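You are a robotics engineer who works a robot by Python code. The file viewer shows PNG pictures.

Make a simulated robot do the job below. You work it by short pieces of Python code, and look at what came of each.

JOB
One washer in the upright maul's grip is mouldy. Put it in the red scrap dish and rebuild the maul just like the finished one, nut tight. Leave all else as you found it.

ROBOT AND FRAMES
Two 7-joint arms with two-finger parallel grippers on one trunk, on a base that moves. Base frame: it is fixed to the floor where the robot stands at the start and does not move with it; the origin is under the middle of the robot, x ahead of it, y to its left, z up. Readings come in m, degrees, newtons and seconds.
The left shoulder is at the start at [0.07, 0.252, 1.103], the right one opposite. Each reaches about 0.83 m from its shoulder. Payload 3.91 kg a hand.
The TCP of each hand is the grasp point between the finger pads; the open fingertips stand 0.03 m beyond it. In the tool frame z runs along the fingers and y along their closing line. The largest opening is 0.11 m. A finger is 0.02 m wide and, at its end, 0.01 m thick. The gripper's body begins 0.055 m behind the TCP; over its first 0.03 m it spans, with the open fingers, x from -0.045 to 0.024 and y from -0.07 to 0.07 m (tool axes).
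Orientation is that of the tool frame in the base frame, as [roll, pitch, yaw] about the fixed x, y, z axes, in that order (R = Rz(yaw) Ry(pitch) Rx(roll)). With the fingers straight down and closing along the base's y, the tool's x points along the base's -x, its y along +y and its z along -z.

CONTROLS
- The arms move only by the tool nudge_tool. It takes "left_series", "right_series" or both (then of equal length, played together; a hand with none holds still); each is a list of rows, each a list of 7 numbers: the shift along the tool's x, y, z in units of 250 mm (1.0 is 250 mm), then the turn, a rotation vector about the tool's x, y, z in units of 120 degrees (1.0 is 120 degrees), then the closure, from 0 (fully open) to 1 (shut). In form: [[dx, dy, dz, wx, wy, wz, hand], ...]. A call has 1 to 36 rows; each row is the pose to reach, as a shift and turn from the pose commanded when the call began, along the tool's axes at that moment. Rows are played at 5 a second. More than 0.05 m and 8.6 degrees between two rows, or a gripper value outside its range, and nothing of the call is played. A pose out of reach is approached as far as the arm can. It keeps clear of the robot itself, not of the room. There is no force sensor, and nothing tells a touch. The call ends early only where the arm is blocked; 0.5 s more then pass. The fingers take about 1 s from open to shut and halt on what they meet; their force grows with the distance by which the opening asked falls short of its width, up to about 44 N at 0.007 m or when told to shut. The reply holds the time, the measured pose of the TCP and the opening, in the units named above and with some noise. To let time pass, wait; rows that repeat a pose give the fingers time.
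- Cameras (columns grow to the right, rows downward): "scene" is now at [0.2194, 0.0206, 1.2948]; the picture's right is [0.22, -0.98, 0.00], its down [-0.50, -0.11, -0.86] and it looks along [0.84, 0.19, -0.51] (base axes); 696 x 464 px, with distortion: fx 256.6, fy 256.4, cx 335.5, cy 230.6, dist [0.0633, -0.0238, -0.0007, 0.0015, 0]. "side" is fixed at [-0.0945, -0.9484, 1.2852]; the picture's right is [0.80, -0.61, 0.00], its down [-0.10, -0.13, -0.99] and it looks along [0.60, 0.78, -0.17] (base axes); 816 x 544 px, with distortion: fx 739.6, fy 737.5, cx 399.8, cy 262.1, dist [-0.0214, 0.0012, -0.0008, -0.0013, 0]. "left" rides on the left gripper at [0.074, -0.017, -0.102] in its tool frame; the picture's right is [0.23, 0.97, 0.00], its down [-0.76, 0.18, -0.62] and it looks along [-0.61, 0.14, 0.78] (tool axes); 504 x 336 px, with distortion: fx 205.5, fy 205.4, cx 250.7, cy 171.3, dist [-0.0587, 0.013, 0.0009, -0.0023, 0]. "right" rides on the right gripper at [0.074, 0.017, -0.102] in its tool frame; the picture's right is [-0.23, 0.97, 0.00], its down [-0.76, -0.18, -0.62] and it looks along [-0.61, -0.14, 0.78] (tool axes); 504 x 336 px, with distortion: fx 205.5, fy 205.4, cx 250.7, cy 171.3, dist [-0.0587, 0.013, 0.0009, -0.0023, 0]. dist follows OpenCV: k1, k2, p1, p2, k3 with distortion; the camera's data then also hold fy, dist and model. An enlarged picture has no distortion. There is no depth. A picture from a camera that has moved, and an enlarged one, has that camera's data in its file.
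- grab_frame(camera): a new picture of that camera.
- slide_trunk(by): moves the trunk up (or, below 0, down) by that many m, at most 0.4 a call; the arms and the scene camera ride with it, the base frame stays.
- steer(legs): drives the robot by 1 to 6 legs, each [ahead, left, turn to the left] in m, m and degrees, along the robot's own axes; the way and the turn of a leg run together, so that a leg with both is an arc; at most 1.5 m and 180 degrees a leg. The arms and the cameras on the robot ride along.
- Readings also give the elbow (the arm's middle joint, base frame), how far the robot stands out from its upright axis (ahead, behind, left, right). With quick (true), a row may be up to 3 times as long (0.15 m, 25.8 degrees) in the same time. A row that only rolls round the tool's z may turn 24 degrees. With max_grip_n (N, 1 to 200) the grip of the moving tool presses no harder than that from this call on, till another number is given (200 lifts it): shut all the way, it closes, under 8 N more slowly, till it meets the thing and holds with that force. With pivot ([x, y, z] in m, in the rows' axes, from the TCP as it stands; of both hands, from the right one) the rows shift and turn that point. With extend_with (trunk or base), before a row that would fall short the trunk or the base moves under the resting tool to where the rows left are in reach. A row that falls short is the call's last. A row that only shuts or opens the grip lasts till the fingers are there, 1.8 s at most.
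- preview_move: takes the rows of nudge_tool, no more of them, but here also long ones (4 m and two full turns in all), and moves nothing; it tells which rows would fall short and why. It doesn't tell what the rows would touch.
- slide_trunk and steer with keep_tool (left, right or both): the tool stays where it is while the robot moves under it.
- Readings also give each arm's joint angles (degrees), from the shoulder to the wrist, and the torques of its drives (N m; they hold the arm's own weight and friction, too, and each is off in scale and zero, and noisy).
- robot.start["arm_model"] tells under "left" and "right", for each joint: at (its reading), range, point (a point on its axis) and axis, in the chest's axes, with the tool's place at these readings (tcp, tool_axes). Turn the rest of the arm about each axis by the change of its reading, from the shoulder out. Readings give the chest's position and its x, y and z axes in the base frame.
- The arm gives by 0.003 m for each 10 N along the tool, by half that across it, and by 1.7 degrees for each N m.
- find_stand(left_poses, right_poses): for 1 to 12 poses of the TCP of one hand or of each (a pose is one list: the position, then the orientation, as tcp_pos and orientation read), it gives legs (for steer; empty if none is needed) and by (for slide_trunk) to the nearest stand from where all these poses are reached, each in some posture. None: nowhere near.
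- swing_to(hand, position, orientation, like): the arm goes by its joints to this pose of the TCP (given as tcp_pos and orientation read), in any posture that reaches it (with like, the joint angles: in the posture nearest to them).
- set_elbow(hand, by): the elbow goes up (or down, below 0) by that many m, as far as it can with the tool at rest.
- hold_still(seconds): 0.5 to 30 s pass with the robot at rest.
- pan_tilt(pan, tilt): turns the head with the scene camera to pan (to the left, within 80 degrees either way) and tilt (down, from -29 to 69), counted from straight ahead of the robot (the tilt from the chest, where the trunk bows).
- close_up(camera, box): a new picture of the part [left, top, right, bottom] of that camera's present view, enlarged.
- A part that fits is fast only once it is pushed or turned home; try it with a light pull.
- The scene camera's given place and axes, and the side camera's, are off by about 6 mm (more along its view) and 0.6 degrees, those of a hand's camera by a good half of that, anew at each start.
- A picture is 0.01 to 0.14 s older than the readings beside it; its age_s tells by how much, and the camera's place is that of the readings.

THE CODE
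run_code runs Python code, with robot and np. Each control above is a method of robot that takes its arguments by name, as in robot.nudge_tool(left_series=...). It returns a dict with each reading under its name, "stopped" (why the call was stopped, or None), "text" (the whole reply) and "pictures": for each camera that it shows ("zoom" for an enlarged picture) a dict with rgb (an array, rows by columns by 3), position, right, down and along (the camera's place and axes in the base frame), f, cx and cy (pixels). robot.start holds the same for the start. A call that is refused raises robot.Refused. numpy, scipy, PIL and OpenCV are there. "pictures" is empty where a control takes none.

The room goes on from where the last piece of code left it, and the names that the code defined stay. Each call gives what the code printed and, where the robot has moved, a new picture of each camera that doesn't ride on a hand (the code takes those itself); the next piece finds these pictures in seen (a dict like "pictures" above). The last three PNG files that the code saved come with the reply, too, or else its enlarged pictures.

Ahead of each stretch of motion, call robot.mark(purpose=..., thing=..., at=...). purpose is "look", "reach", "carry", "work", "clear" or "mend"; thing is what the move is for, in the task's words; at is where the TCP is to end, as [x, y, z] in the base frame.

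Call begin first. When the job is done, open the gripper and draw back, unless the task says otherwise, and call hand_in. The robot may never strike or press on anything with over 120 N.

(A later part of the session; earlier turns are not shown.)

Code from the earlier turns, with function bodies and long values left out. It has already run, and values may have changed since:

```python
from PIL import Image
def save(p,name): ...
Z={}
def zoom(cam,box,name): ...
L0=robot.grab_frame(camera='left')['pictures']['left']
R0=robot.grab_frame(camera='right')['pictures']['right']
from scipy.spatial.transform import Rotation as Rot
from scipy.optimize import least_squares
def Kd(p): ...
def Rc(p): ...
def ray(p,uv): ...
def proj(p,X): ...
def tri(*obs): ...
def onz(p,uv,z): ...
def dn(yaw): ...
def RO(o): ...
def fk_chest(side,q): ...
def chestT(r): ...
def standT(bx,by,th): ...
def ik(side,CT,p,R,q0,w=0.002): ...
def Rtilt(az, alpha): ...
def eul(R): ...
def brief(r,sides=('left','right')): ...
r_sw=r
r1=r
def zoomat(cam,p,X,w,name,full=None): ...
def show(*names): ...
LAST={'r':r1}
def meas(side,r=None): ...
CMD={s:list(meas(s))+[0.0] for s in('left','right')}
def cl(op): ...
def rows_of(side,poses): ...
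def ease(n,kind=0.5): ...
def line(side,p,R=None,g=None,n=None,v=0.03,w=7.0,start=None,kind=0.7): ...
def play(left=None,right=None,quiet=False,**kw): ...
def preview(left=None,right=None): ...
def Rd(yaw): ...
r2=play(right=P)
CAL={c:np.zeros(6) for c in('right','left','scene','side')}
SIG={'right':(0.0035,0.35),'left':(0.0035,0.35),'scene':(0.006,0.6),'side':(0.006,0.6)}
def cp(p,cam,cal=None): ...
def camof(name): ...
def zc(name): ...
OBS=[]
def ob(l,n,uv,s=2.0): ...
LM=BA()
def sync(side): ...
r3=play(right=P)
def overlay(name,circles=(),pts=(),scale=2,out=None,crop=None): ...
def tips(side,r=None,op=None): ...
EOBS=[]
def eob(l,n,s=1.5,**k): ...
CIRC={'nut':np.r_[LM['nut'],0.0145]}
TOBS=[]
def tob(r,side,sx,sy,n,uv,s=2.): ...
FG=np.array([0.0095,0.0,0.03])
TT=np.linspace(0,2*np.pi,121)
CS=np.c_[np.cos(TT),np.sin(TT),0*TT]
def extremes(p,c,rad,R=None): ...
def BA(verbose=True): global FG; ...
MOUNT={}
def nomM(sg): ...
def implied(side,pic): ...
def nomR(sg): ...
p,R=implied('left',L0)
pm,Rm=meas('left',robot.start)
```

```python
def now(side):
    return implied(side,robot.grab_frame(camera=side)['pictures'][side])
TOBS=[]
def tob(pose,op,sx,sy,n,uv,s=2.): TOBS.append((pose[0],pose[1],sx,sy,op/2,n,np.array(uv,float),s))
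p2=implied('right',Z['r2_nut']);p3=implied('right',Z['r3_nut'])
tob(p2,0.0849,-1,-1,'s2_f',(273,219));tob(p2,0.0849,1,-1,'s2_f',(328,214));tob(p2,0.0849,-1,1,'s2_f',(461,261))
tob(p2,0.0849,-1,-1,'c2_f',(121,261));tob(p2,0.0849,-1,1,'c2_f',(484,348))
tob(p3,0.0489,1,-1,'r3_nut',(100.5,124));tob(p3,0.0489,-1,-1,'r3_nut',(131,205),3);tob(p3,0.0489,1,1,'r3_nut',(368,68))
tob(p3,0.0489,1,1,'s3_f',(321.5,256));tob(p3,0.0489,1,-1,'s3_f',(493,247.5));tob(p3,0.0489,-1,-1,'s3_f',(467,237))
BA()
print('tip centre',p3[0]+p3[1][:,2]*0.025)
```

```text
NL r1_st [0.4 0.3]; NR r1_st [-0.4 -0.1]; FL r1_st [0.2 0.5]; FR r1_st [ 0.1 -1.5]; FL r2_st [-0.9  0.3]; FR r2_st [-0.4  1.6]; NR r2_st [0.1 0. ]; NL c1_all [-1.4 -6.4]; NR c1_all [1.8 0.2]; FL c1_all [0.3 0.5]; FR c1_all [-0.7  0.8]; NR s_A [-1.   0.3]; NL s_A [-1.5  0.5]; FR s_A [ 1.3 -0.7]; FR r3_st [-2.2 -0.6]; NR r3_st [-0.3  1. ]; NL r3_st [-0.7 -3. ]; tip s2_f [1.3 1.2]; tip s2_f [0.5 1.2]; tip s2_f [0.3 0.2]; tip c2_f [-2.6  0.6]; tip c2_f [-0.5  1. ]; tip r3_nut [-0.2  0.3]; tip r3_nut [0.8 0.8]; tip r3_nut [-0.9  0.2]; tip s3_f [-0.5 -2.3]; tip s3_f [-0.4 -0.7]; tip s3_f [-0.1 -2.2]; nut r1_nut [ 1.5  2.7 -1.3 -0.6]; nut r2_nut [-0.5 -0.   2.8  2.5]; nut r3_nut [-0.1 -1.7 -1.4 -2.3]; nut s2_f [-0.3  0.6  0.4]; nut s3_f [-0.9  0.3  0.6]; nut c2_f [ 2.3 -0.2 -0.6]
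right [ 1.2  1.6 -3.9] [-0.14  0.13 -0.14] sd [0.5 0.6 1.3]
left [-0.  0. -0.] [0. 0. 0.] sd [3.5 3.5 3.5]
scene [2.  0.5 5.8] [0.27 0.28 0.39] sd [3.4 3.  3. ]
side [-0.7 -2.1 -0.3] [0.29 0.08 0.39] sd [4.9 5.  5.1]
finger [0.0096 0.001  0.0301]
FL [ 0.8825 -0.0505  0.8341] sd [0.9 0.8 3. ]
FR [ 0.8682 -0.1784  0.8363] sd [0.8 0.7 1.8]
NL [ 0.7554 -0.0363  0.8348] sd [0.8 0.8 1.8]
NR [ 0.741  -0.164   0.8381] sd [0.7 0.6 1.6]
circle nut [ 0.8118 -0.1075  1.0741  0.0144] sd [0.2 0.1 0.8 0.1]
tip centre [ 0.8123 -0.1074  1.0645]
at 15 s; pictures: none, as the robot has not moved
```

```python
def sync(side,rot=False):
    p,R=now(side);CMD[side][0]=p
    if rot: CMD[side][1]=R
    return p,R
def rep(side):
    p,R=now(side);print('  implied',side,p,eul(R).round(2),'tip',p+R[:,2]*0.03,'err mm',((p-CMD[side][0])*1e3).round(1));return p,R
sync('right')
NUT=np.array([0.8118,-0.1075])
zoom('side',[455,255,615,435],'s_ref')
robot.mark(purpose='work',thing='nut of the upright maul',at=[0.8118,-0.1075,1.089])
pz=np.r_[NUT,1.0893]
P=[(pz,Rd(-116),0.68),(pz,Rd(-116),1.0)]
r=play(right=P);rep('right')
P=[(pz,Rd(-116+a),1.0) for a in (3,7,11,15,20)]
r=play(right=P);rep('right')
zoom('side',[455,255,615,435],'s_t1')
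zoom('side',[480,245,570,305],'s_t1n')
Rn=robot.grab_frame(camera='right')['pictures']['right'];zoomat('right',Rn,[0.8118,-0.1075,1.06],126,'r_t1')
d=np.abs(Z['s_t1']['rgb'].astype(int)-Z['s_ref']['rgb'].astype(int)).max(2)
Image.fromarray(np.clip(d*4,0,255).astype(np.uint8)).save('d.png');show('s_t1n','r_t1')
```

```text
right t 16.1 stop None p [ 0.8117 -0.1055  1.0879] [179.9, -0.2, -115.9] err mm [-0.1  2.  -1.4] deg [-0.14  0.18  0.1 ] open 0.0277 
   q [146.8, 14.3, -114.9, 52.3, -58.7, 93.5, 161.9] tau [20.42, 0.94, 5.53, -4.0, -0.04, 0.05, -0.06] elbow [0.5835, -0.3084, 1.2481] chest [0.2049, -0.0784, 1.1142]
  implied right [ 0.8128 -0.1059  1.0878] [ 179.91   -0.14 -116.07] tip [ 0.8127 -0.106   1.0578] err mm [ 1.   1.6 -1.5]
right t 17.5 stop None p [ 0.8117 -0.1057  1.088 ] [179.7, -0.1, -95.9] err mm [-0.1  1.8 -1.3] deg [-0.07  0.31  0.1 ] open 0.0277 
   q [145.8, 14.8, -112.4, 52.3, -60.8, 94.5, 142.4] tau [19.95, 1.1, 5.6, -3.85, -0.29, 0.15, -0.18] elbow [0.5825, -0.3129, 1.2415] chest [0.2048, -0.0783, 1.1142]
  implied right [ 0.8128 -0.1071  1.0882] [179.84  -0.1  -95.94] tip [ 0.8127 -0.1072  1.0582] err mm [ 1.   0.4 -1.1]
at 17 s; pictures: scene, side, d.png, s_t1n.png, r_t1.png
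```

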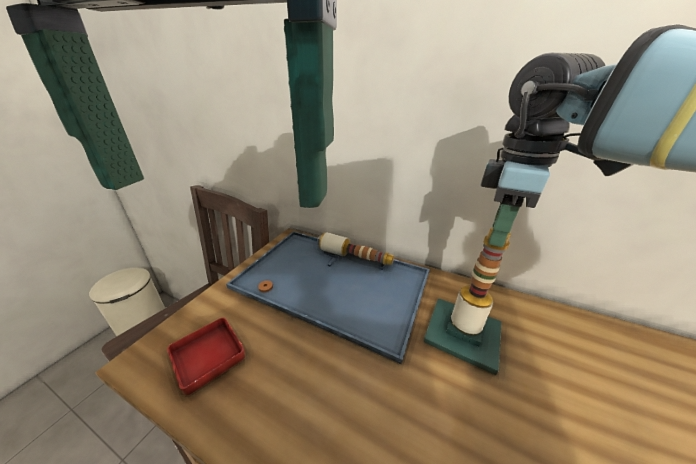

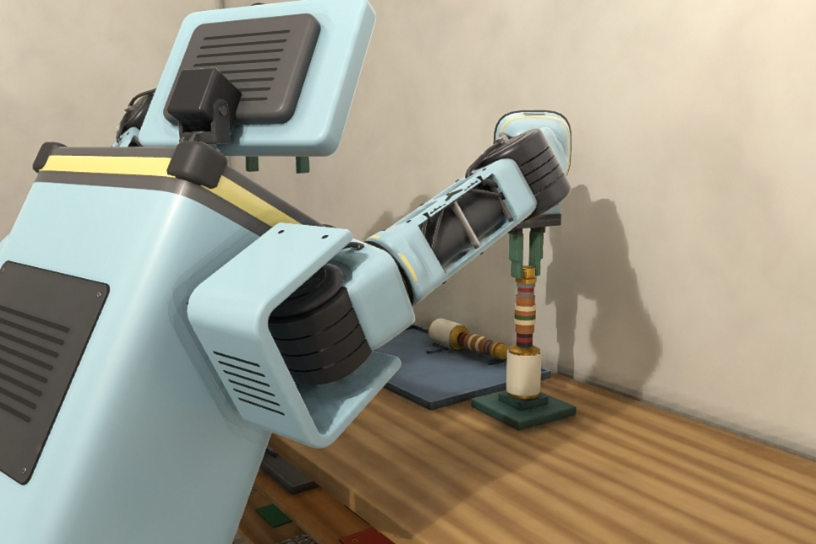

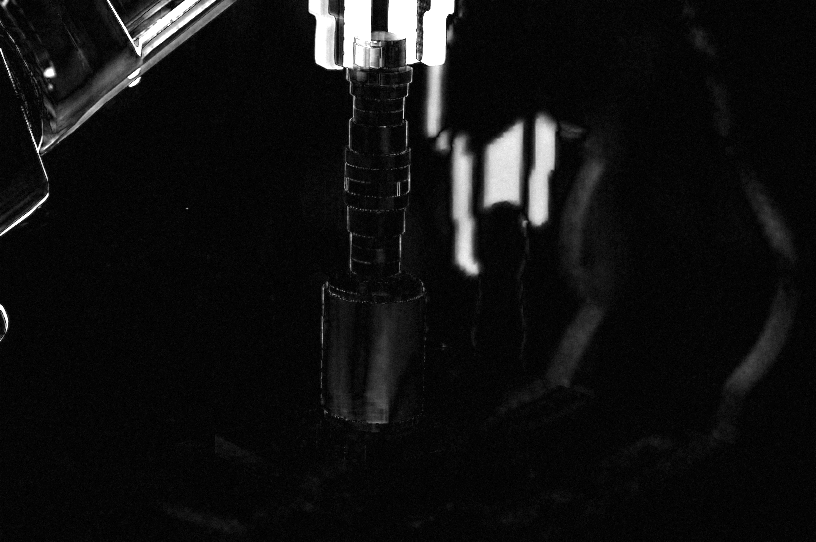

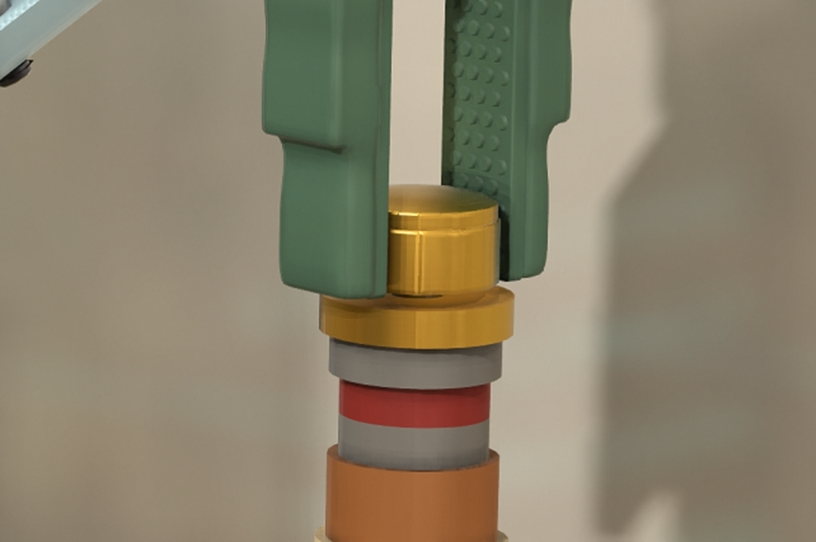

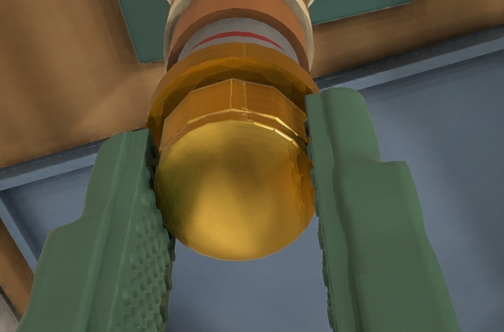

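```python
TURN=20.0
def roll(side,ang,dz=0.0,g=None,step=20,pre=(),post=(),quiet=False,**kw):
    # ang: anticlockwise seen from above (tool z is down); dz: rise
    p0,R0,g0=CMD[side];g=g0 if g is None else g
    n=int(np.ceil(abs(ang)*1.18/step));ss=ease(n,0.3)
    rows=[[0,0,0,0,0,0,float(x)] for x in pre]+[[0,0,float(-dz*s/0.25),0,0,float(-ang*s/120),float(g)] for s in ss]
    rows+=[rows[-1][:6]+[float(x)] for x in post]
    r=robot.nudge_tool(**{side+'_series':rows},**kw);LAST['r']=r
    CMD[side]=[p0-R0[:,2]*dz,R0@Rot.from_rotvec([0,0,-np.radians(ang)]).as_matrix(),rows[-1][6]]
    if not quiet: print(side,'t',r['t'],'stop',r['stopped'],'p',r[side+'_tcp_pos'],r[side+'_orientation'],'cmd',CMD[side][0],eul(CMD[side][1]).round(1),'open',r[side+'_opening'],'\n   q',r[side+'_joint angles'],'tau',r[side+'_joint torques'])
    return r
try:
    r=roll('right',140,dz=0.0008);TURN+=140
except robot.Refused as ex: print('refused',ex)
rep('right')
zoom('side',[455,255,615,435],'s_t2')
zoom('side',[480,245,570,305],'s_t2n')
Rn=robot.grab_frame(camera='right')['pictures']['right'];zoomat('right',Rn,[0.8118,-0.1075,1.06],126,'r_t2')
show('s_t2','s_t2n','r_t2')
```

```text
right t 19.6 stop None p [0.8116, -0.1072, 1.089] [-179.9, 0.1, 44.0] cmd [ 0.8118 -0.1075  1.0901] [180.   0.  44.] open 0.0276 
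   q [140.4, 16.2, -100.0, 52.2, -71.4, 99.6, 4.5] tau [20.17, 0.49, 6.26, -2.16, -0.09, 0.02, -0.06]
  implied right [ 0.8124 -0.1084  1.0888] [-179.85    0.14   44.12] tip [ 0.8123 -0.1084  1.0588] err mm [ 0.6 -0.9 -1.3]
at 20 s; pictures: scene, side, s_t2.png, s_t2n.png, r_t2.png
```

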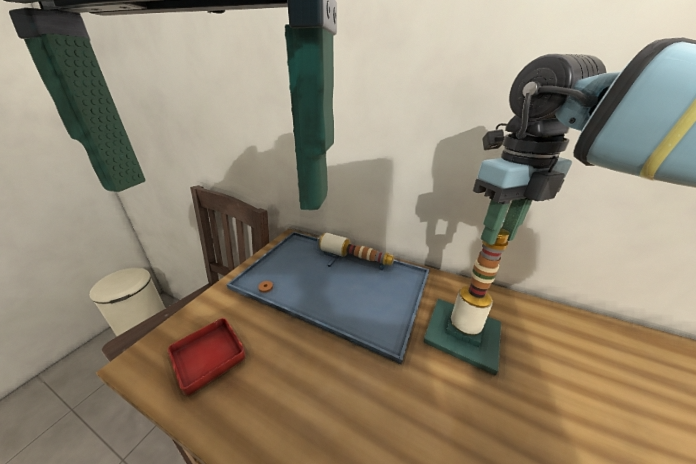

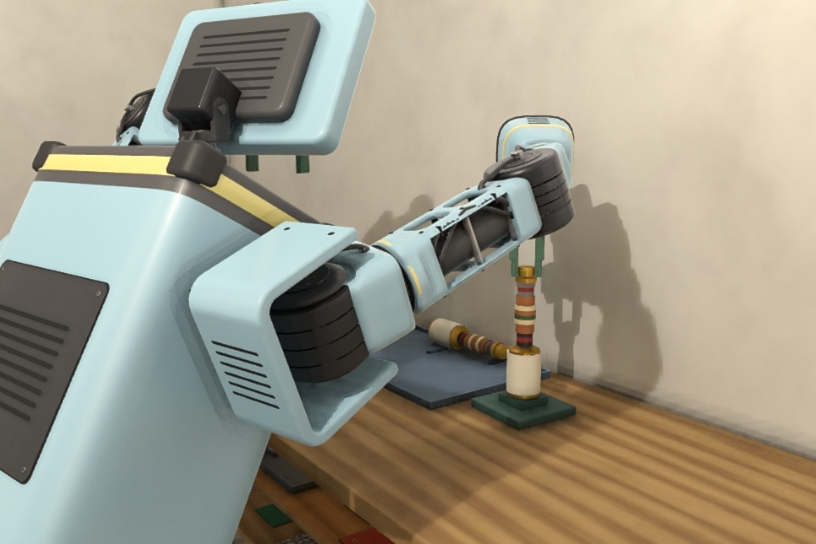

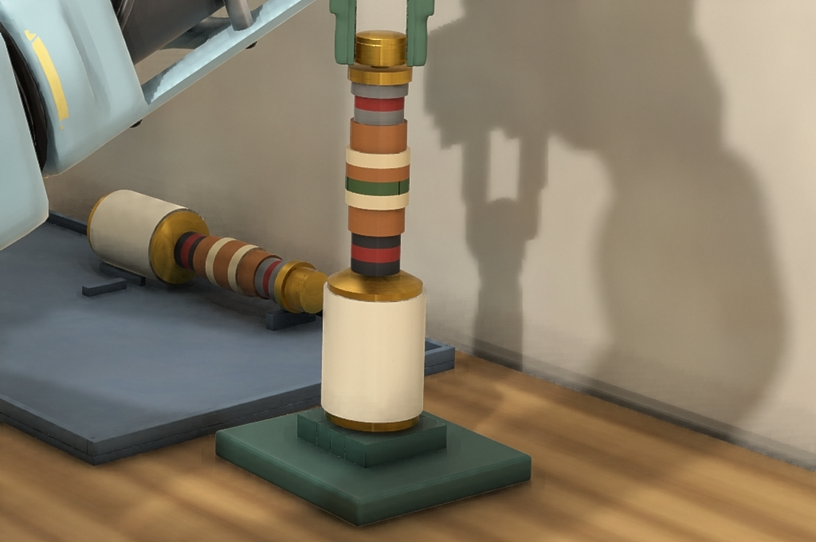

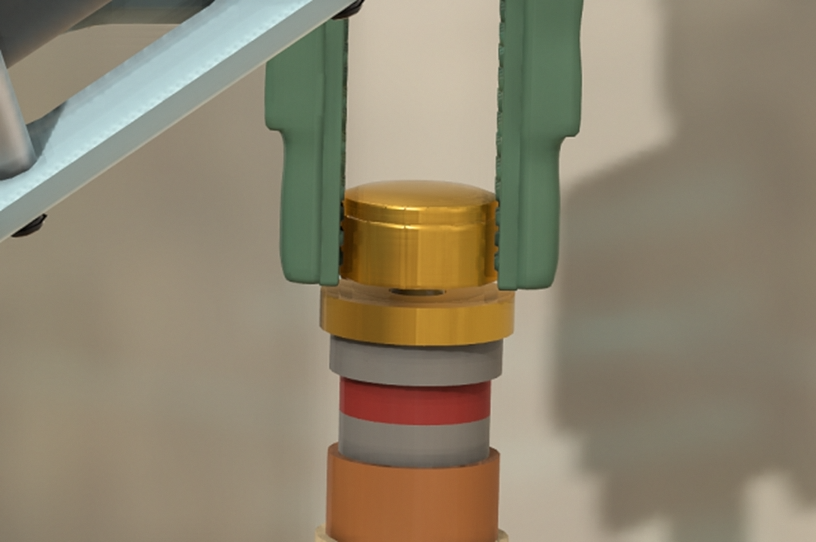

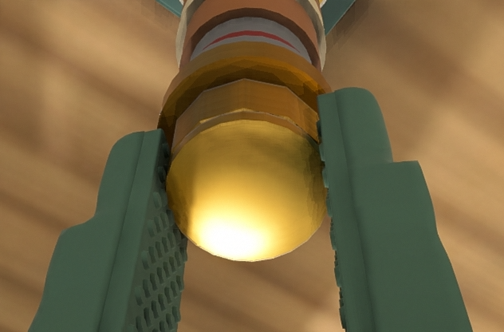

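```python
def vshift(a,b,box,rng=25):
    # vertical shift (px, up positive) of a patch between two pictures
    l,t,r_,bt=box;ga=Z[a]['rgb'].astype(float)[:,l:r_].mean(1);gb=Z[b]['rgb'].astype(float)[:,l:r_].mean(1)
    da=np.abs(np.gradient(ga,axis=0)).sum(1);db=np.abs(np.gradient(gb,axis=0)).sum(1);ys=np.arange(t,bt);best=[]
    for s in np.arange(-5,rng,0.1):
        v=np.interp(ys-s,np.arange(len(db)),db);best.append((np.corrcoef(da[ys],v)[0,1],s))
    return round(max(best)[1],2)
def toprow(n,col,t,b):
    g=Z[n]['rgb'].astype(float)[t:b,col[0]:col[1]].mean(1);s=g[:,0]-g[:,2];d=np.gradient(s);i=d.argmax();return t+i+0.5*(d[i-1]-d[i+1])/(d[i-1]-2*d[i]+d[i+1])
for n in('s_ref','s_t1','s_t2'): print(n,toprow(n,(376,384),15,40))
print('head',vshift('s_ref','s_t2',(360,280,390,440),10),'green',vshift('s_ref','s_t2',(365,160,390,220),10),'red',vshift('s_ref','s_t2',(365,90,390,120),10))
r=roll('right',160,dz=0.0011);TURN+=160
rep('right')
zoom('side',[455,255,615,435],'s_t3')
zoom('side',[480,245,570,305],'s_t3n')
zoom('scene',[445,200,561,277],'c_t3')
show('s_t3','s_t3n','c_t3')
```

```text
s_ref 31.96551724137931
Traceback (most recent call last):
  File "code24", line 11, in <module>
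    for n in('s_ref','s_t1','s_t2'): print(n,toprow(n,(376,384),15,40))
                                             ~~~~~~^^^^^^^^^^^^^^^^^^^
  File "code24", line 10, in toprow
    g=Z[n]['rgb'].astype(float)[t:b,col[0]:col[1]].mean(1);s=g[:,0]-g[:,2];d=np.gradient(s);i=d.argmax();return t+i+0.5*(d[i-1]-d[i+1])/(d[i-1]-2*d[i]+d[i+1])
                                                                                                                                ~^^^^^
IndexError: index 25 is out of bounds for axis 0 with size 25
at 20 s; pictures: none, as the robot has not moved
```

```python
def toprow(n,col,t,b):
    g=Z[n]['rgb'].astype(float)[t:b,col[0]:col[1]].mean(1);d=-np.gradient(g[:,2]);i=d[1:-1].argmax()+1;return t+i+0.5*(d[i-1]-d[i+1])/(d[i-1]-2*d[i]+d[i+1])
for n in('s_ref','s_t1','s_t2'): print(n,toprow(n,(376,384),15,38))
print('head',vshift('s_ref','s_t2',(360,280,390,440),10),'green',vshift('s_ref','s_t2',(365,160,390,220),10),'red',vshift('s_ref','s_t2',(365,90,390,120),10))
r=roll('right',160,dz=0.0011);TURN+=160
rep('right')
zoom('side',[455,255,615,435],'s_t3')
zoom('side',[480,245,570,305],'s_t3n')
zoom('scene',[445,200,561,277],'c_t3')
show('s_t3','s_t3n','c_t3')
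```

```text
s_ref 31.302768166089965
s_t1 31.083482944344702
s_t2 29.81578947368421
head 0.6 green 1.0 red 0.9
right t 22.0 stop None p [0.8115, -0.1067, 1.0895] [-180.0, 0.0, -155.9] cmd [ 0.8118 -0.1075  1.0912] [-180.   -0. -156.] open 0.0276 
   q [136.1, 16.7, -90.3, 52.6, -79.7, 103.4, -154.2] tau [22.21, 0.51, 6.7, -1.19, 0.18, 0.02, 0.03]
  implied right [ 0.8121 -0.1068  1.0892] [-179.96   -0.05 -156.  ] tip [ 0.812  -0.1069  1.0592] err mm [ 0.3  0.7 -2. ]
at 22 s; pictures: scene, side, s_t3.png, s_t3n.png, c_t3.png
```

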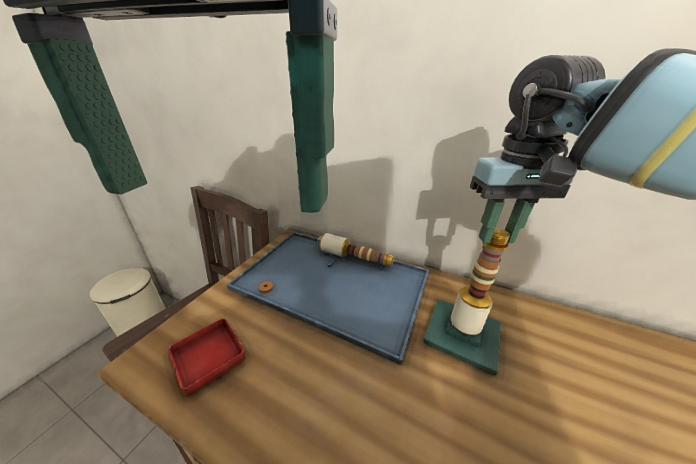

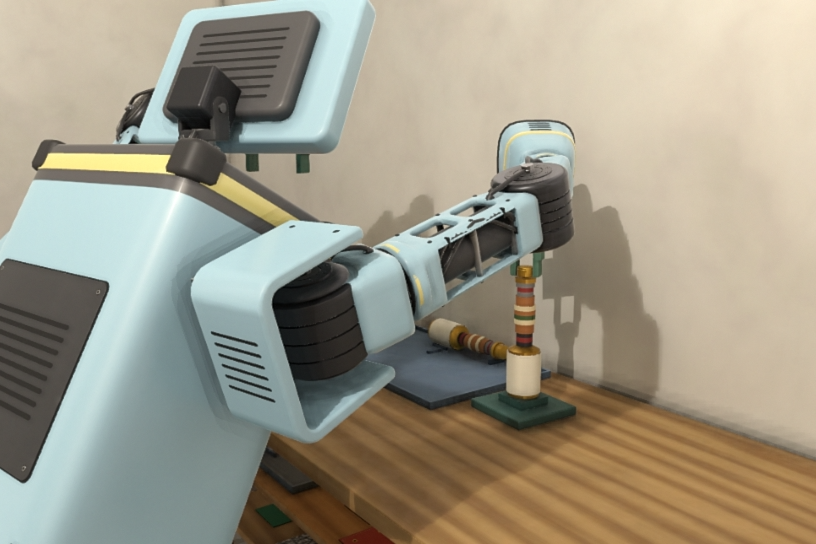

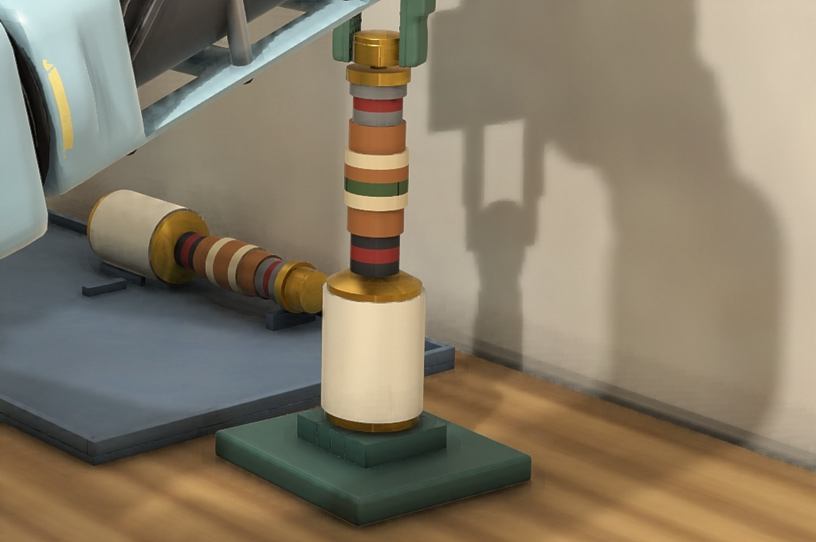

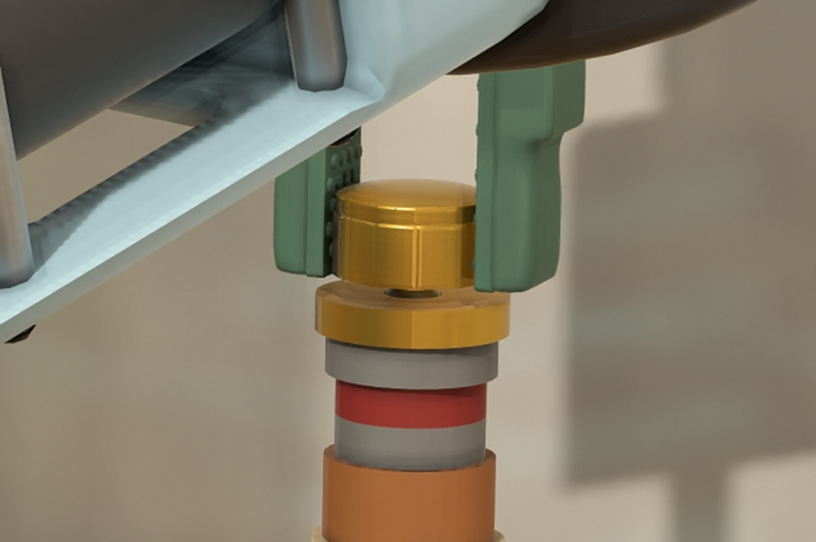

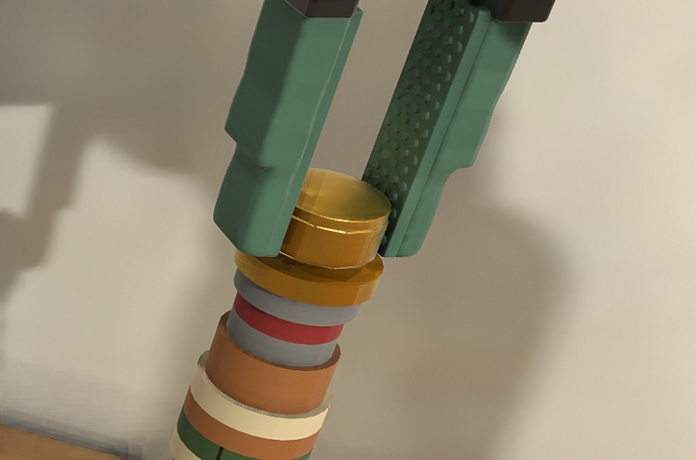

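```python
print(toprow('s_t3',(376,384),15,38),'head',vshift('s_ref','s_t3',(360,280,390,440),10))
robot.mark(purpose='work',thing='nut of the upright maul',at=[0.8118,-0.1075,1.091])
r=roll('right',-316,dz=0,g=0.60,pre=(0.60,),post=(1.0,),step=23.5)
rep('right')
zoom('side',[480,245,570,305],'s_t4n')
r=roll('right',316,dz=0.0016,g=1.0,step=20);TURN+=316
rep('right')
zoom('side',[455,255,615,435],'s_t5')
zoom('side',[480,245,570,305],'s_t5n')
print(toprow('s_t5',(376,384),15,38),'head',vshift('s_ref','s_t5',(360,280,390,440),10))
show('s_t4n','s_t5n')
```

```text
29.339116719242902 head -0.1
right t 26.8 stop None p [0.8118, -0.1068, 1.0914] [179.9, 0.1, -112.1] cmd [ 0.8118 -0.1075  1.0912] [-180.    0. -112.] open 0.0277 
   q [146.3, 14.8, -113.4, 52.6, -59.9, 93.9, 158.4] tau [20.08, 0.37, 5.59, -3.64, 0.04, 0.02, -0.04]
  implied right [ 0.8125 -0.1076  1.0913] [ 179.95   -0.01 -112.16] tip [ 0.8125 -0.1076  1.0613] err mm [ 0.7 -0.1  0.1]
right t 31.1 stop None p [0.8133, -0.1073, 1.0915] [-179.9, -0.1, -156.0] cmd [ 0.8118 -0.1075  1.0928] [-180.   -0. -156.] open 0.0277 
   q [136.7, 16.6, -89.9, 52.2, -79.8, 104.1, -154.3] tau [20.62, 0.31, 6.55, -1.1, 0.05, -0.09, -0.1]
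  implied right [ 0.8134 -0.1074  1.0925] [-179.97    0.02 -156.04] tip [ 0.8134 -0.1074  1.0625] err mm [ 1.6  0.1 -0.3]
27.414473684210527 head 0.1
at 31 s; pictures: scene, side, s_t5.png, s_t4n.png, s_t5n.png
```

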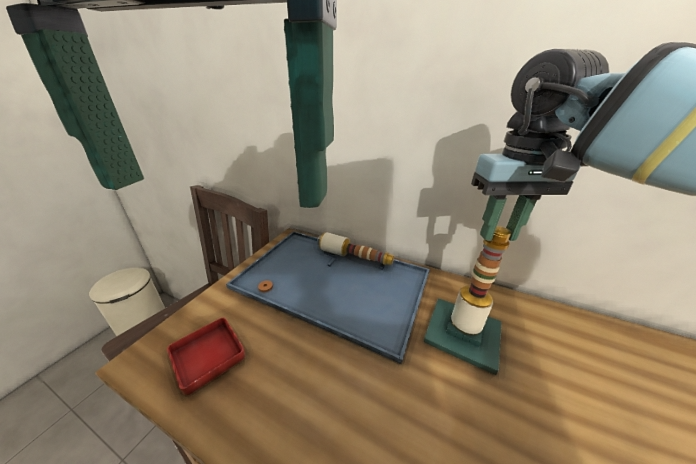

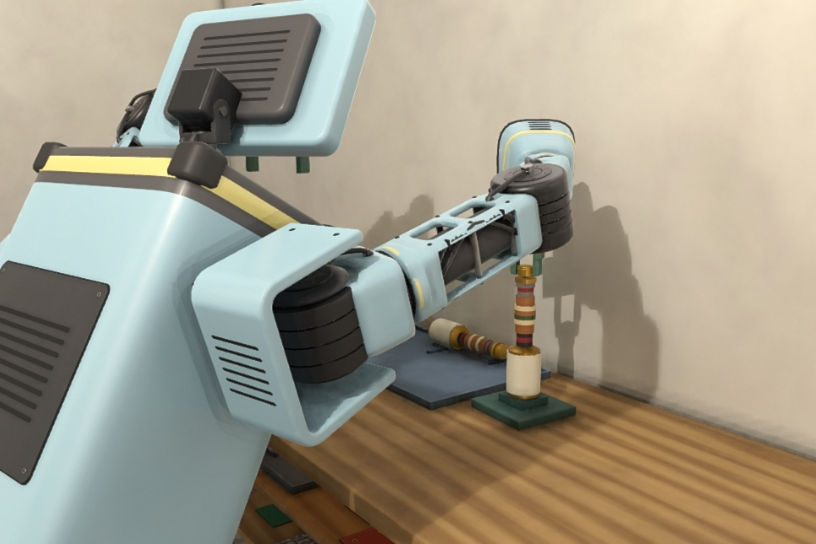

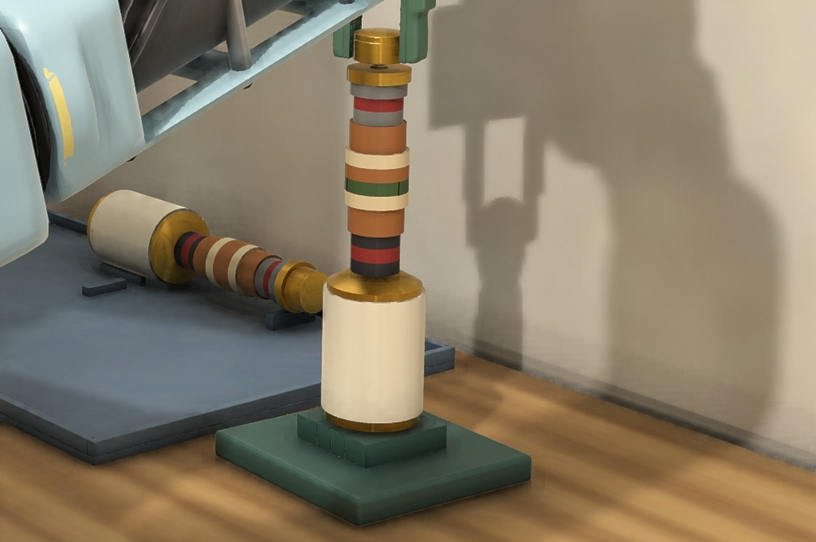

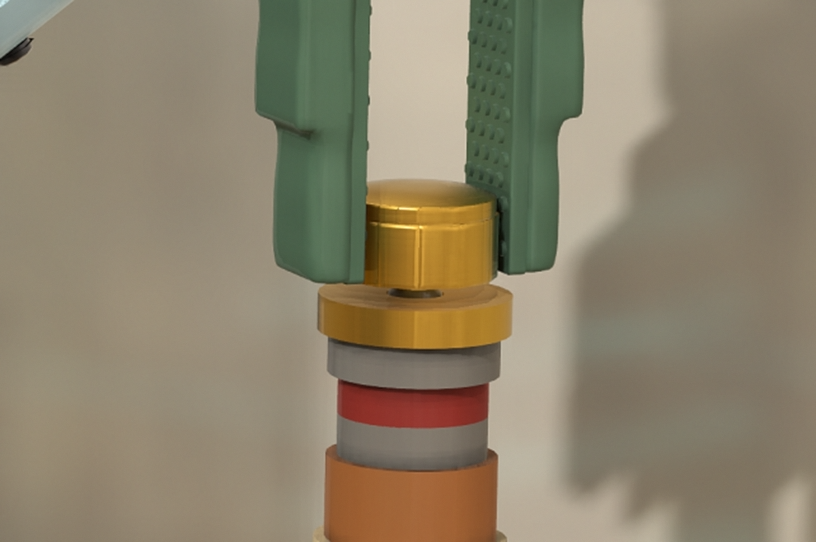

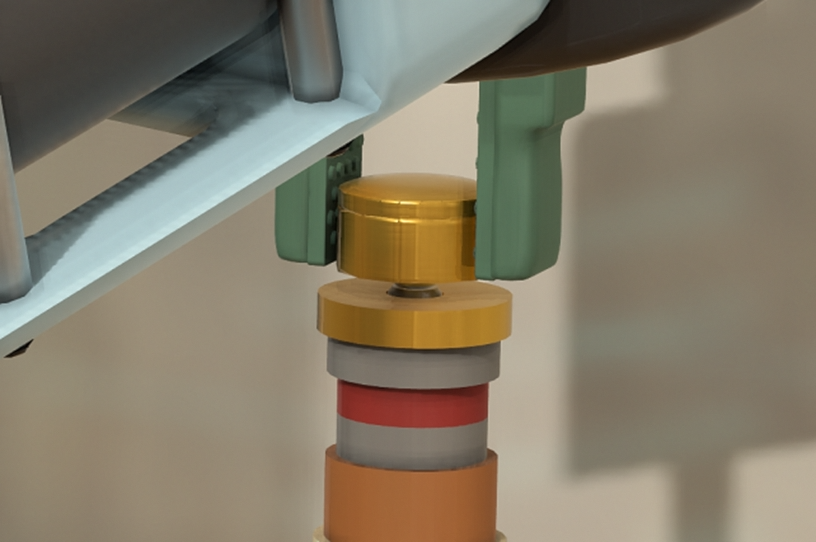

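```python
p=CMD['right'][0]
r=play(right=line('right',p+[0,0,0.002],n=2));rep('right')
zoom('side',[455,255,615,435],'s_t6')
zoom('side',[480,245,570,305],'s_t6n')
print(toprow('s_t6',(376,384),10,38),'head',vshift('s_ref','s_t6',(360,280,390,440),10))
show('s_t6n')
```

```text
right t 31.6 stop None p [ 0.8136 -0.1074  1.0915] [179.9, 0.0, -155.8] err mm [ 1.8  0.1 -3.3] deg [0.09 0.04 0.2 ] open 0.0277 
   q [136.7, 16.5, -89.9, 52.0, -79.7, 104.1, -154.5] tau [23.59, -0.06, 7.15, -1.68, 0.04, 0.13, -0.07] elbow [0.5973, -0.3144, 1.2032] chest [0.2052, -0.0774, 1.1149]
  implied right [ 0.8136 -0.1075  1.0926] [ 179.99   -0.03 -155.96] tip [ 0.8136 -0.1075  1.0626] err mm [ 1.8  0.  -2.2]
27.408227848101266 head 0.1
at 32 s; pictures: scene, side, s_t6.png, s_t6n.png
```

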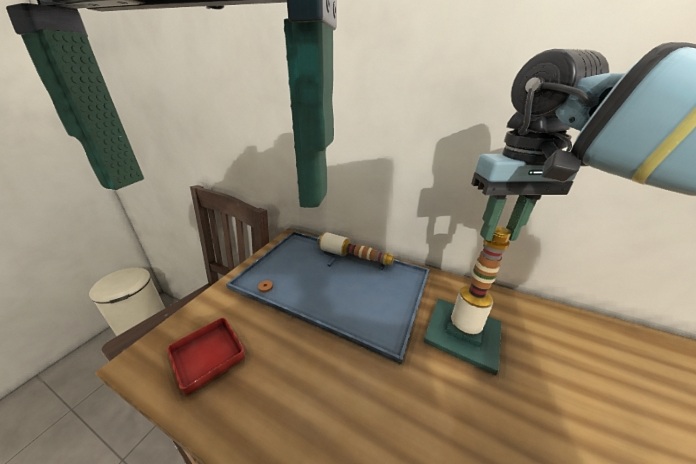

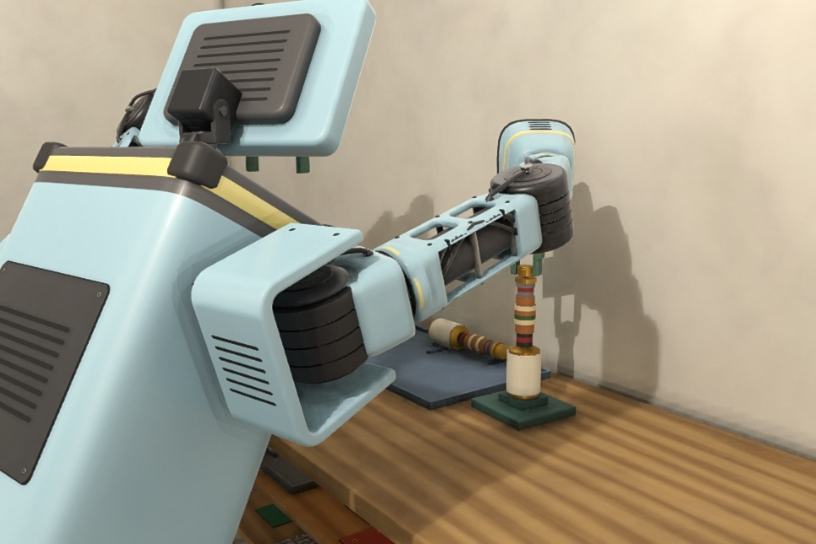

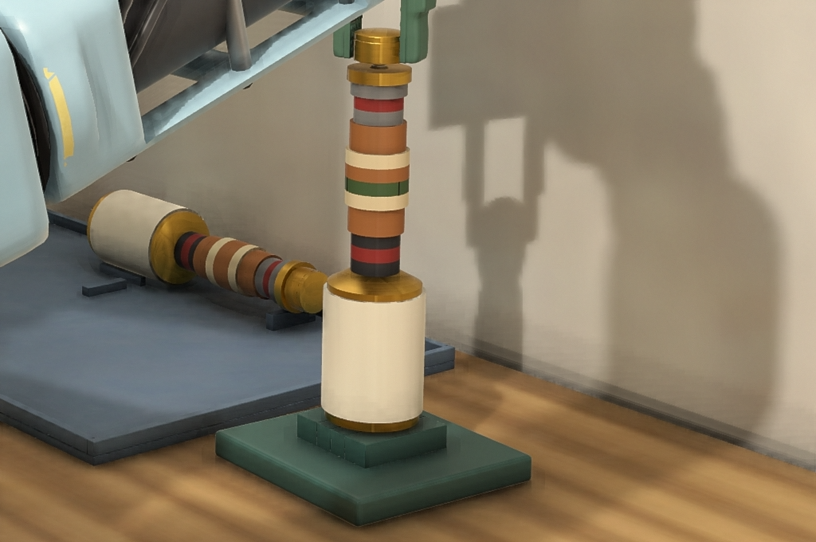

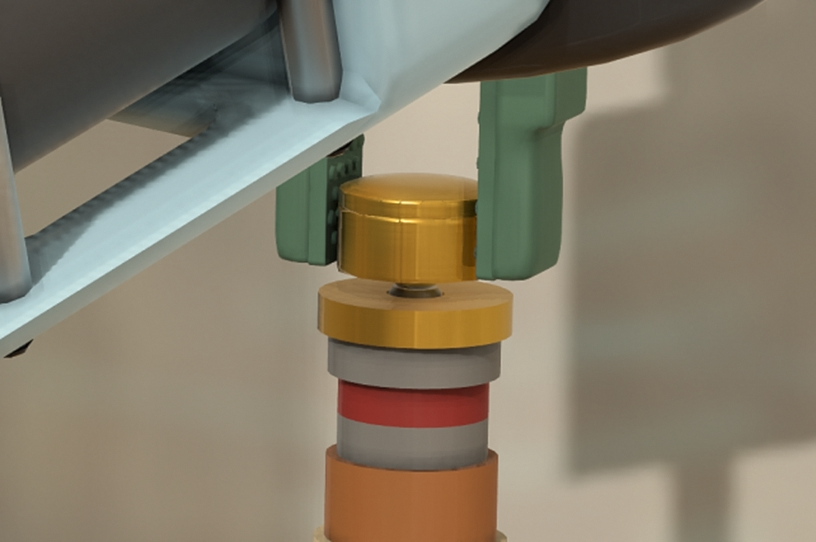

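```python
p=CMD['right'][0]
play(right=[(p-[0,0,0.0025],CMD['right'][1],1.0)],quiet=True)
r=roll('right',-316,dz=0,g=0.60,pre=(0.60,),post=(1.0,),step=23.5)
rep('right')
r=roll('right',316,dz=0.0032,g=1.0,step=20);TURN+=316
rep('right')
zoom('side',[455,255,615,435],'s_t7')
zoom('side',[480,245,570,305],'s_t7n')
print(toprow('s_t7',(376,384),10,38),'head',vshift('s_ref','s_t7',(360,280,390,440),10))
show('s_t7n')
```

```text
right t 36.8 stop None p [0.8129, -0.1071, 1.0915] [179.8, 0.0, -111.8] cmd [ 0.8118 -0.1075  1.0923] [-180.    0. -112.] open 0.0276 
   q [146.0, 14.7, -113.1, 52.4, -60.2, 94.2, 158.1] tau [20.17, 0.54, 5.61, -3.44, 0.09, 0.03, -0.03]
  implied right [ 0.8122 -0.1066  1.092 ] [ 179.9     0.06 -111.85] tip [ 0.8121 -0.1065  1.062 ] err mm [ 0.4  0.9 -0.3]
right t 41.0 stop None p [0.8119, -0.1078, 1.0941] [179.8, -0.1, -156.0] cmd [ 0.8118 -0.1075  1.0955] [-180.   -0. -156.] open 0.0276 
   q [136.2, 16.6, -89.9, 52.0, -79.7, 103.9, -154.4] tau [23.27, 0.14, 7.57, -1.39, -0.07, 0.03, -0.06]
  implied right [ 0.8141 -0.1074  1.0928] [ 179.81   -0.05 -156.11] tip [ 0.814  -0.1073  1.0628] err mm [ 2.3  0.1 -2.7]
36.032314923619275 head 0.1
at 41 s; pictures: scene, side, s_t7.png, s_t7n.png
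```

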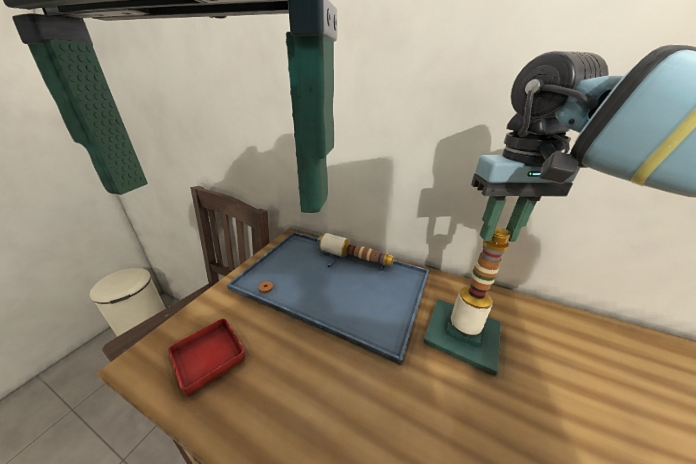

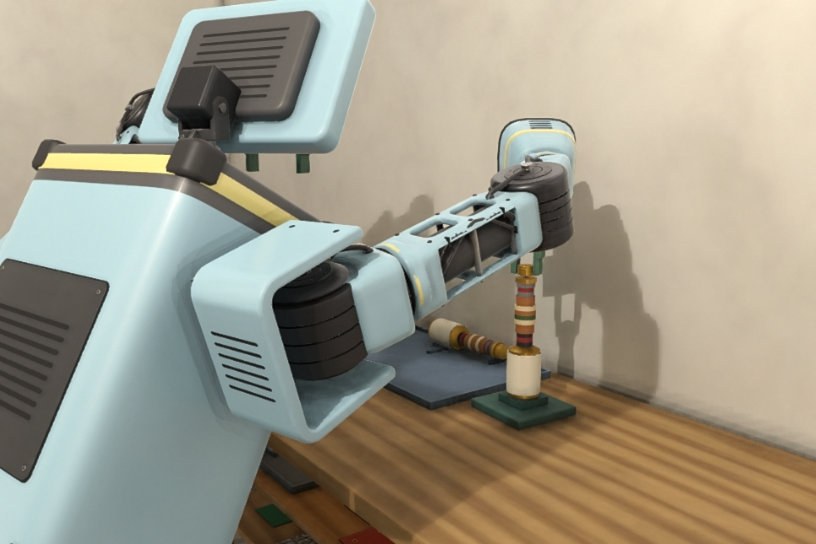

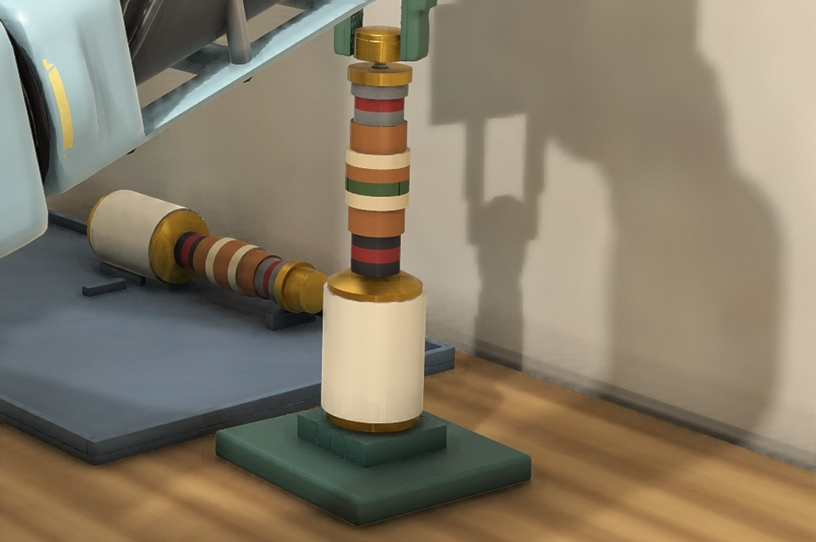

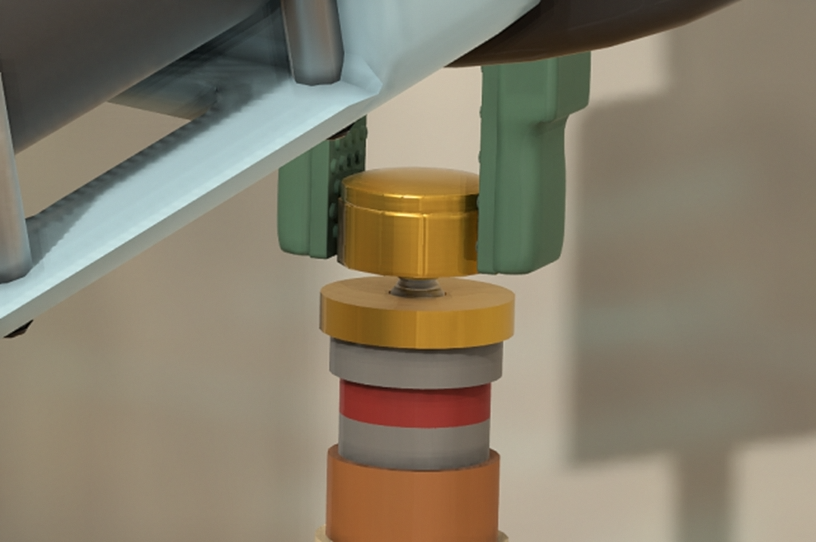

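```python
def stroke_off(tag):
    global TURN
    p=CMD['right'][0]
    play(right=[(p-[0,0,0.0022],CMD['right'][1],1.0)],quiet=True)
    r=roll('right',-316,dz=0,g=0.60,pre=(0.60,),post=(1.0,),step=23.5,quiet=True)
    r=roll('right',316,dz=0.0033,g=1.0,step=21);TURN+=316
    rep('right')
    zoom('side',[480,245,570,305],tag);print('TURN',TURN,'nut top row',toprow(tag,(405,425),120,185))
for n in('s_t3n','s_t5n','s_t7n'): print(toprow(n,(405,425),120,185))
stroke_off('s_t8n')
```

```text
178.63398692810458
172.41466083150985
166.7158054711246
right t 50.3 stop None p [0.8141, -0.1062, 1.0944] [-180.0, -0.2, -155.8] cmd [ 0.8118 -0.1075  1.0966] [-180.   -0. -156.] open 0.0276 
   q [136.1, 16.3, -89.3, 51.6, -80.4, 104.4, -154.7] tau [24.44, 0.81, 8.11, -1.26, 0.05, -0.01, -0.01]
  implied right [ 0.814  -0.1078  1.0943] [ 179.99   -0.23 -155.79] tip [ 0.8139 -0.1078  1.0643] err mm [ 2.2 -0.3 -2.3]
TURN 1268.0 nut top row 160.92822966507177
at 50 s; pictures: scene, side, s_t8n.png
```

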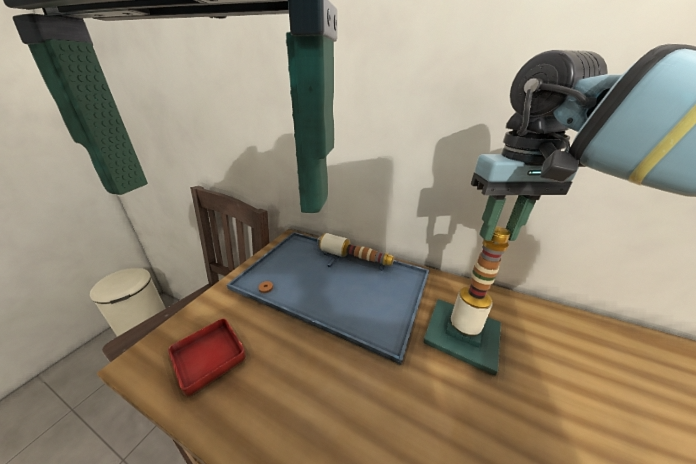

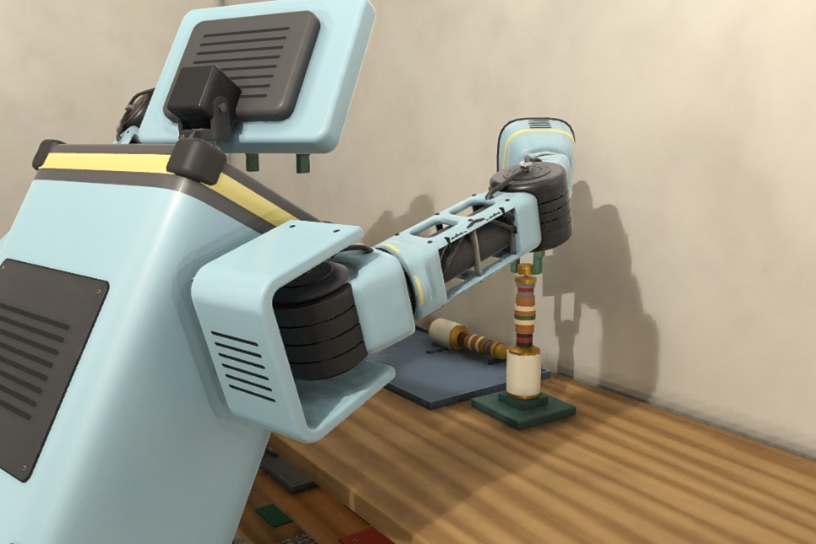

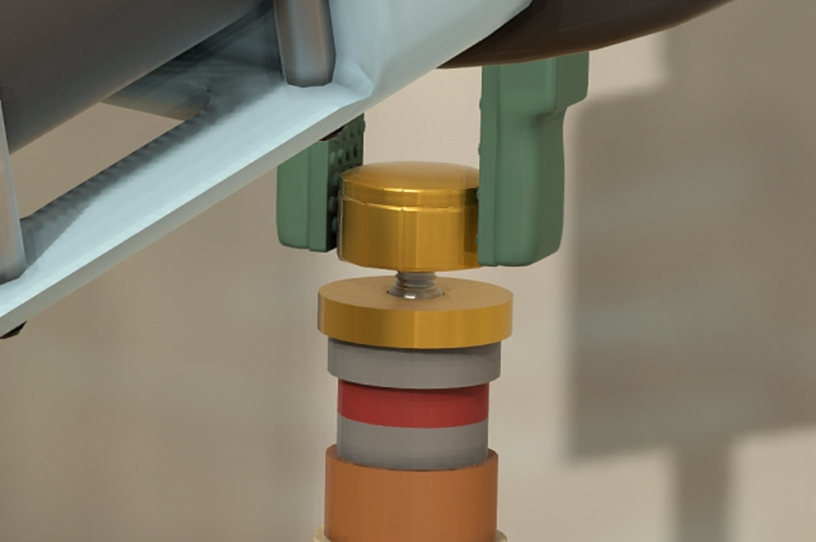

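```python
stroke_off('s_t9n')
```

```text
right t 59.7 stop None p [0.8121, -0.1078, 1.0982] [180.0, -0.1, -155.8] cmd [ 0.8118 -0.1075  1.0977] [-180.   -0. -156.] open 0.0275 
   q [136.5, 16.3, -89.2, 51.5, -80.2, 104.7, -154.8] tau [21.34, -0.38, 6.47, -1.39, 0.1, 0.08, -0.04]
  implied right [ 0.8128 -0.1087  1.0966] [-180.     -0.15 -155.79] tip [ 0.8127 -0.1087  1.0666] err mm [ 1.  -1.2 -1.1]
TURN 1584.0 nut top row 177.18635558180745
at 60 s; pictures: scene, side, s_t9n.png
```

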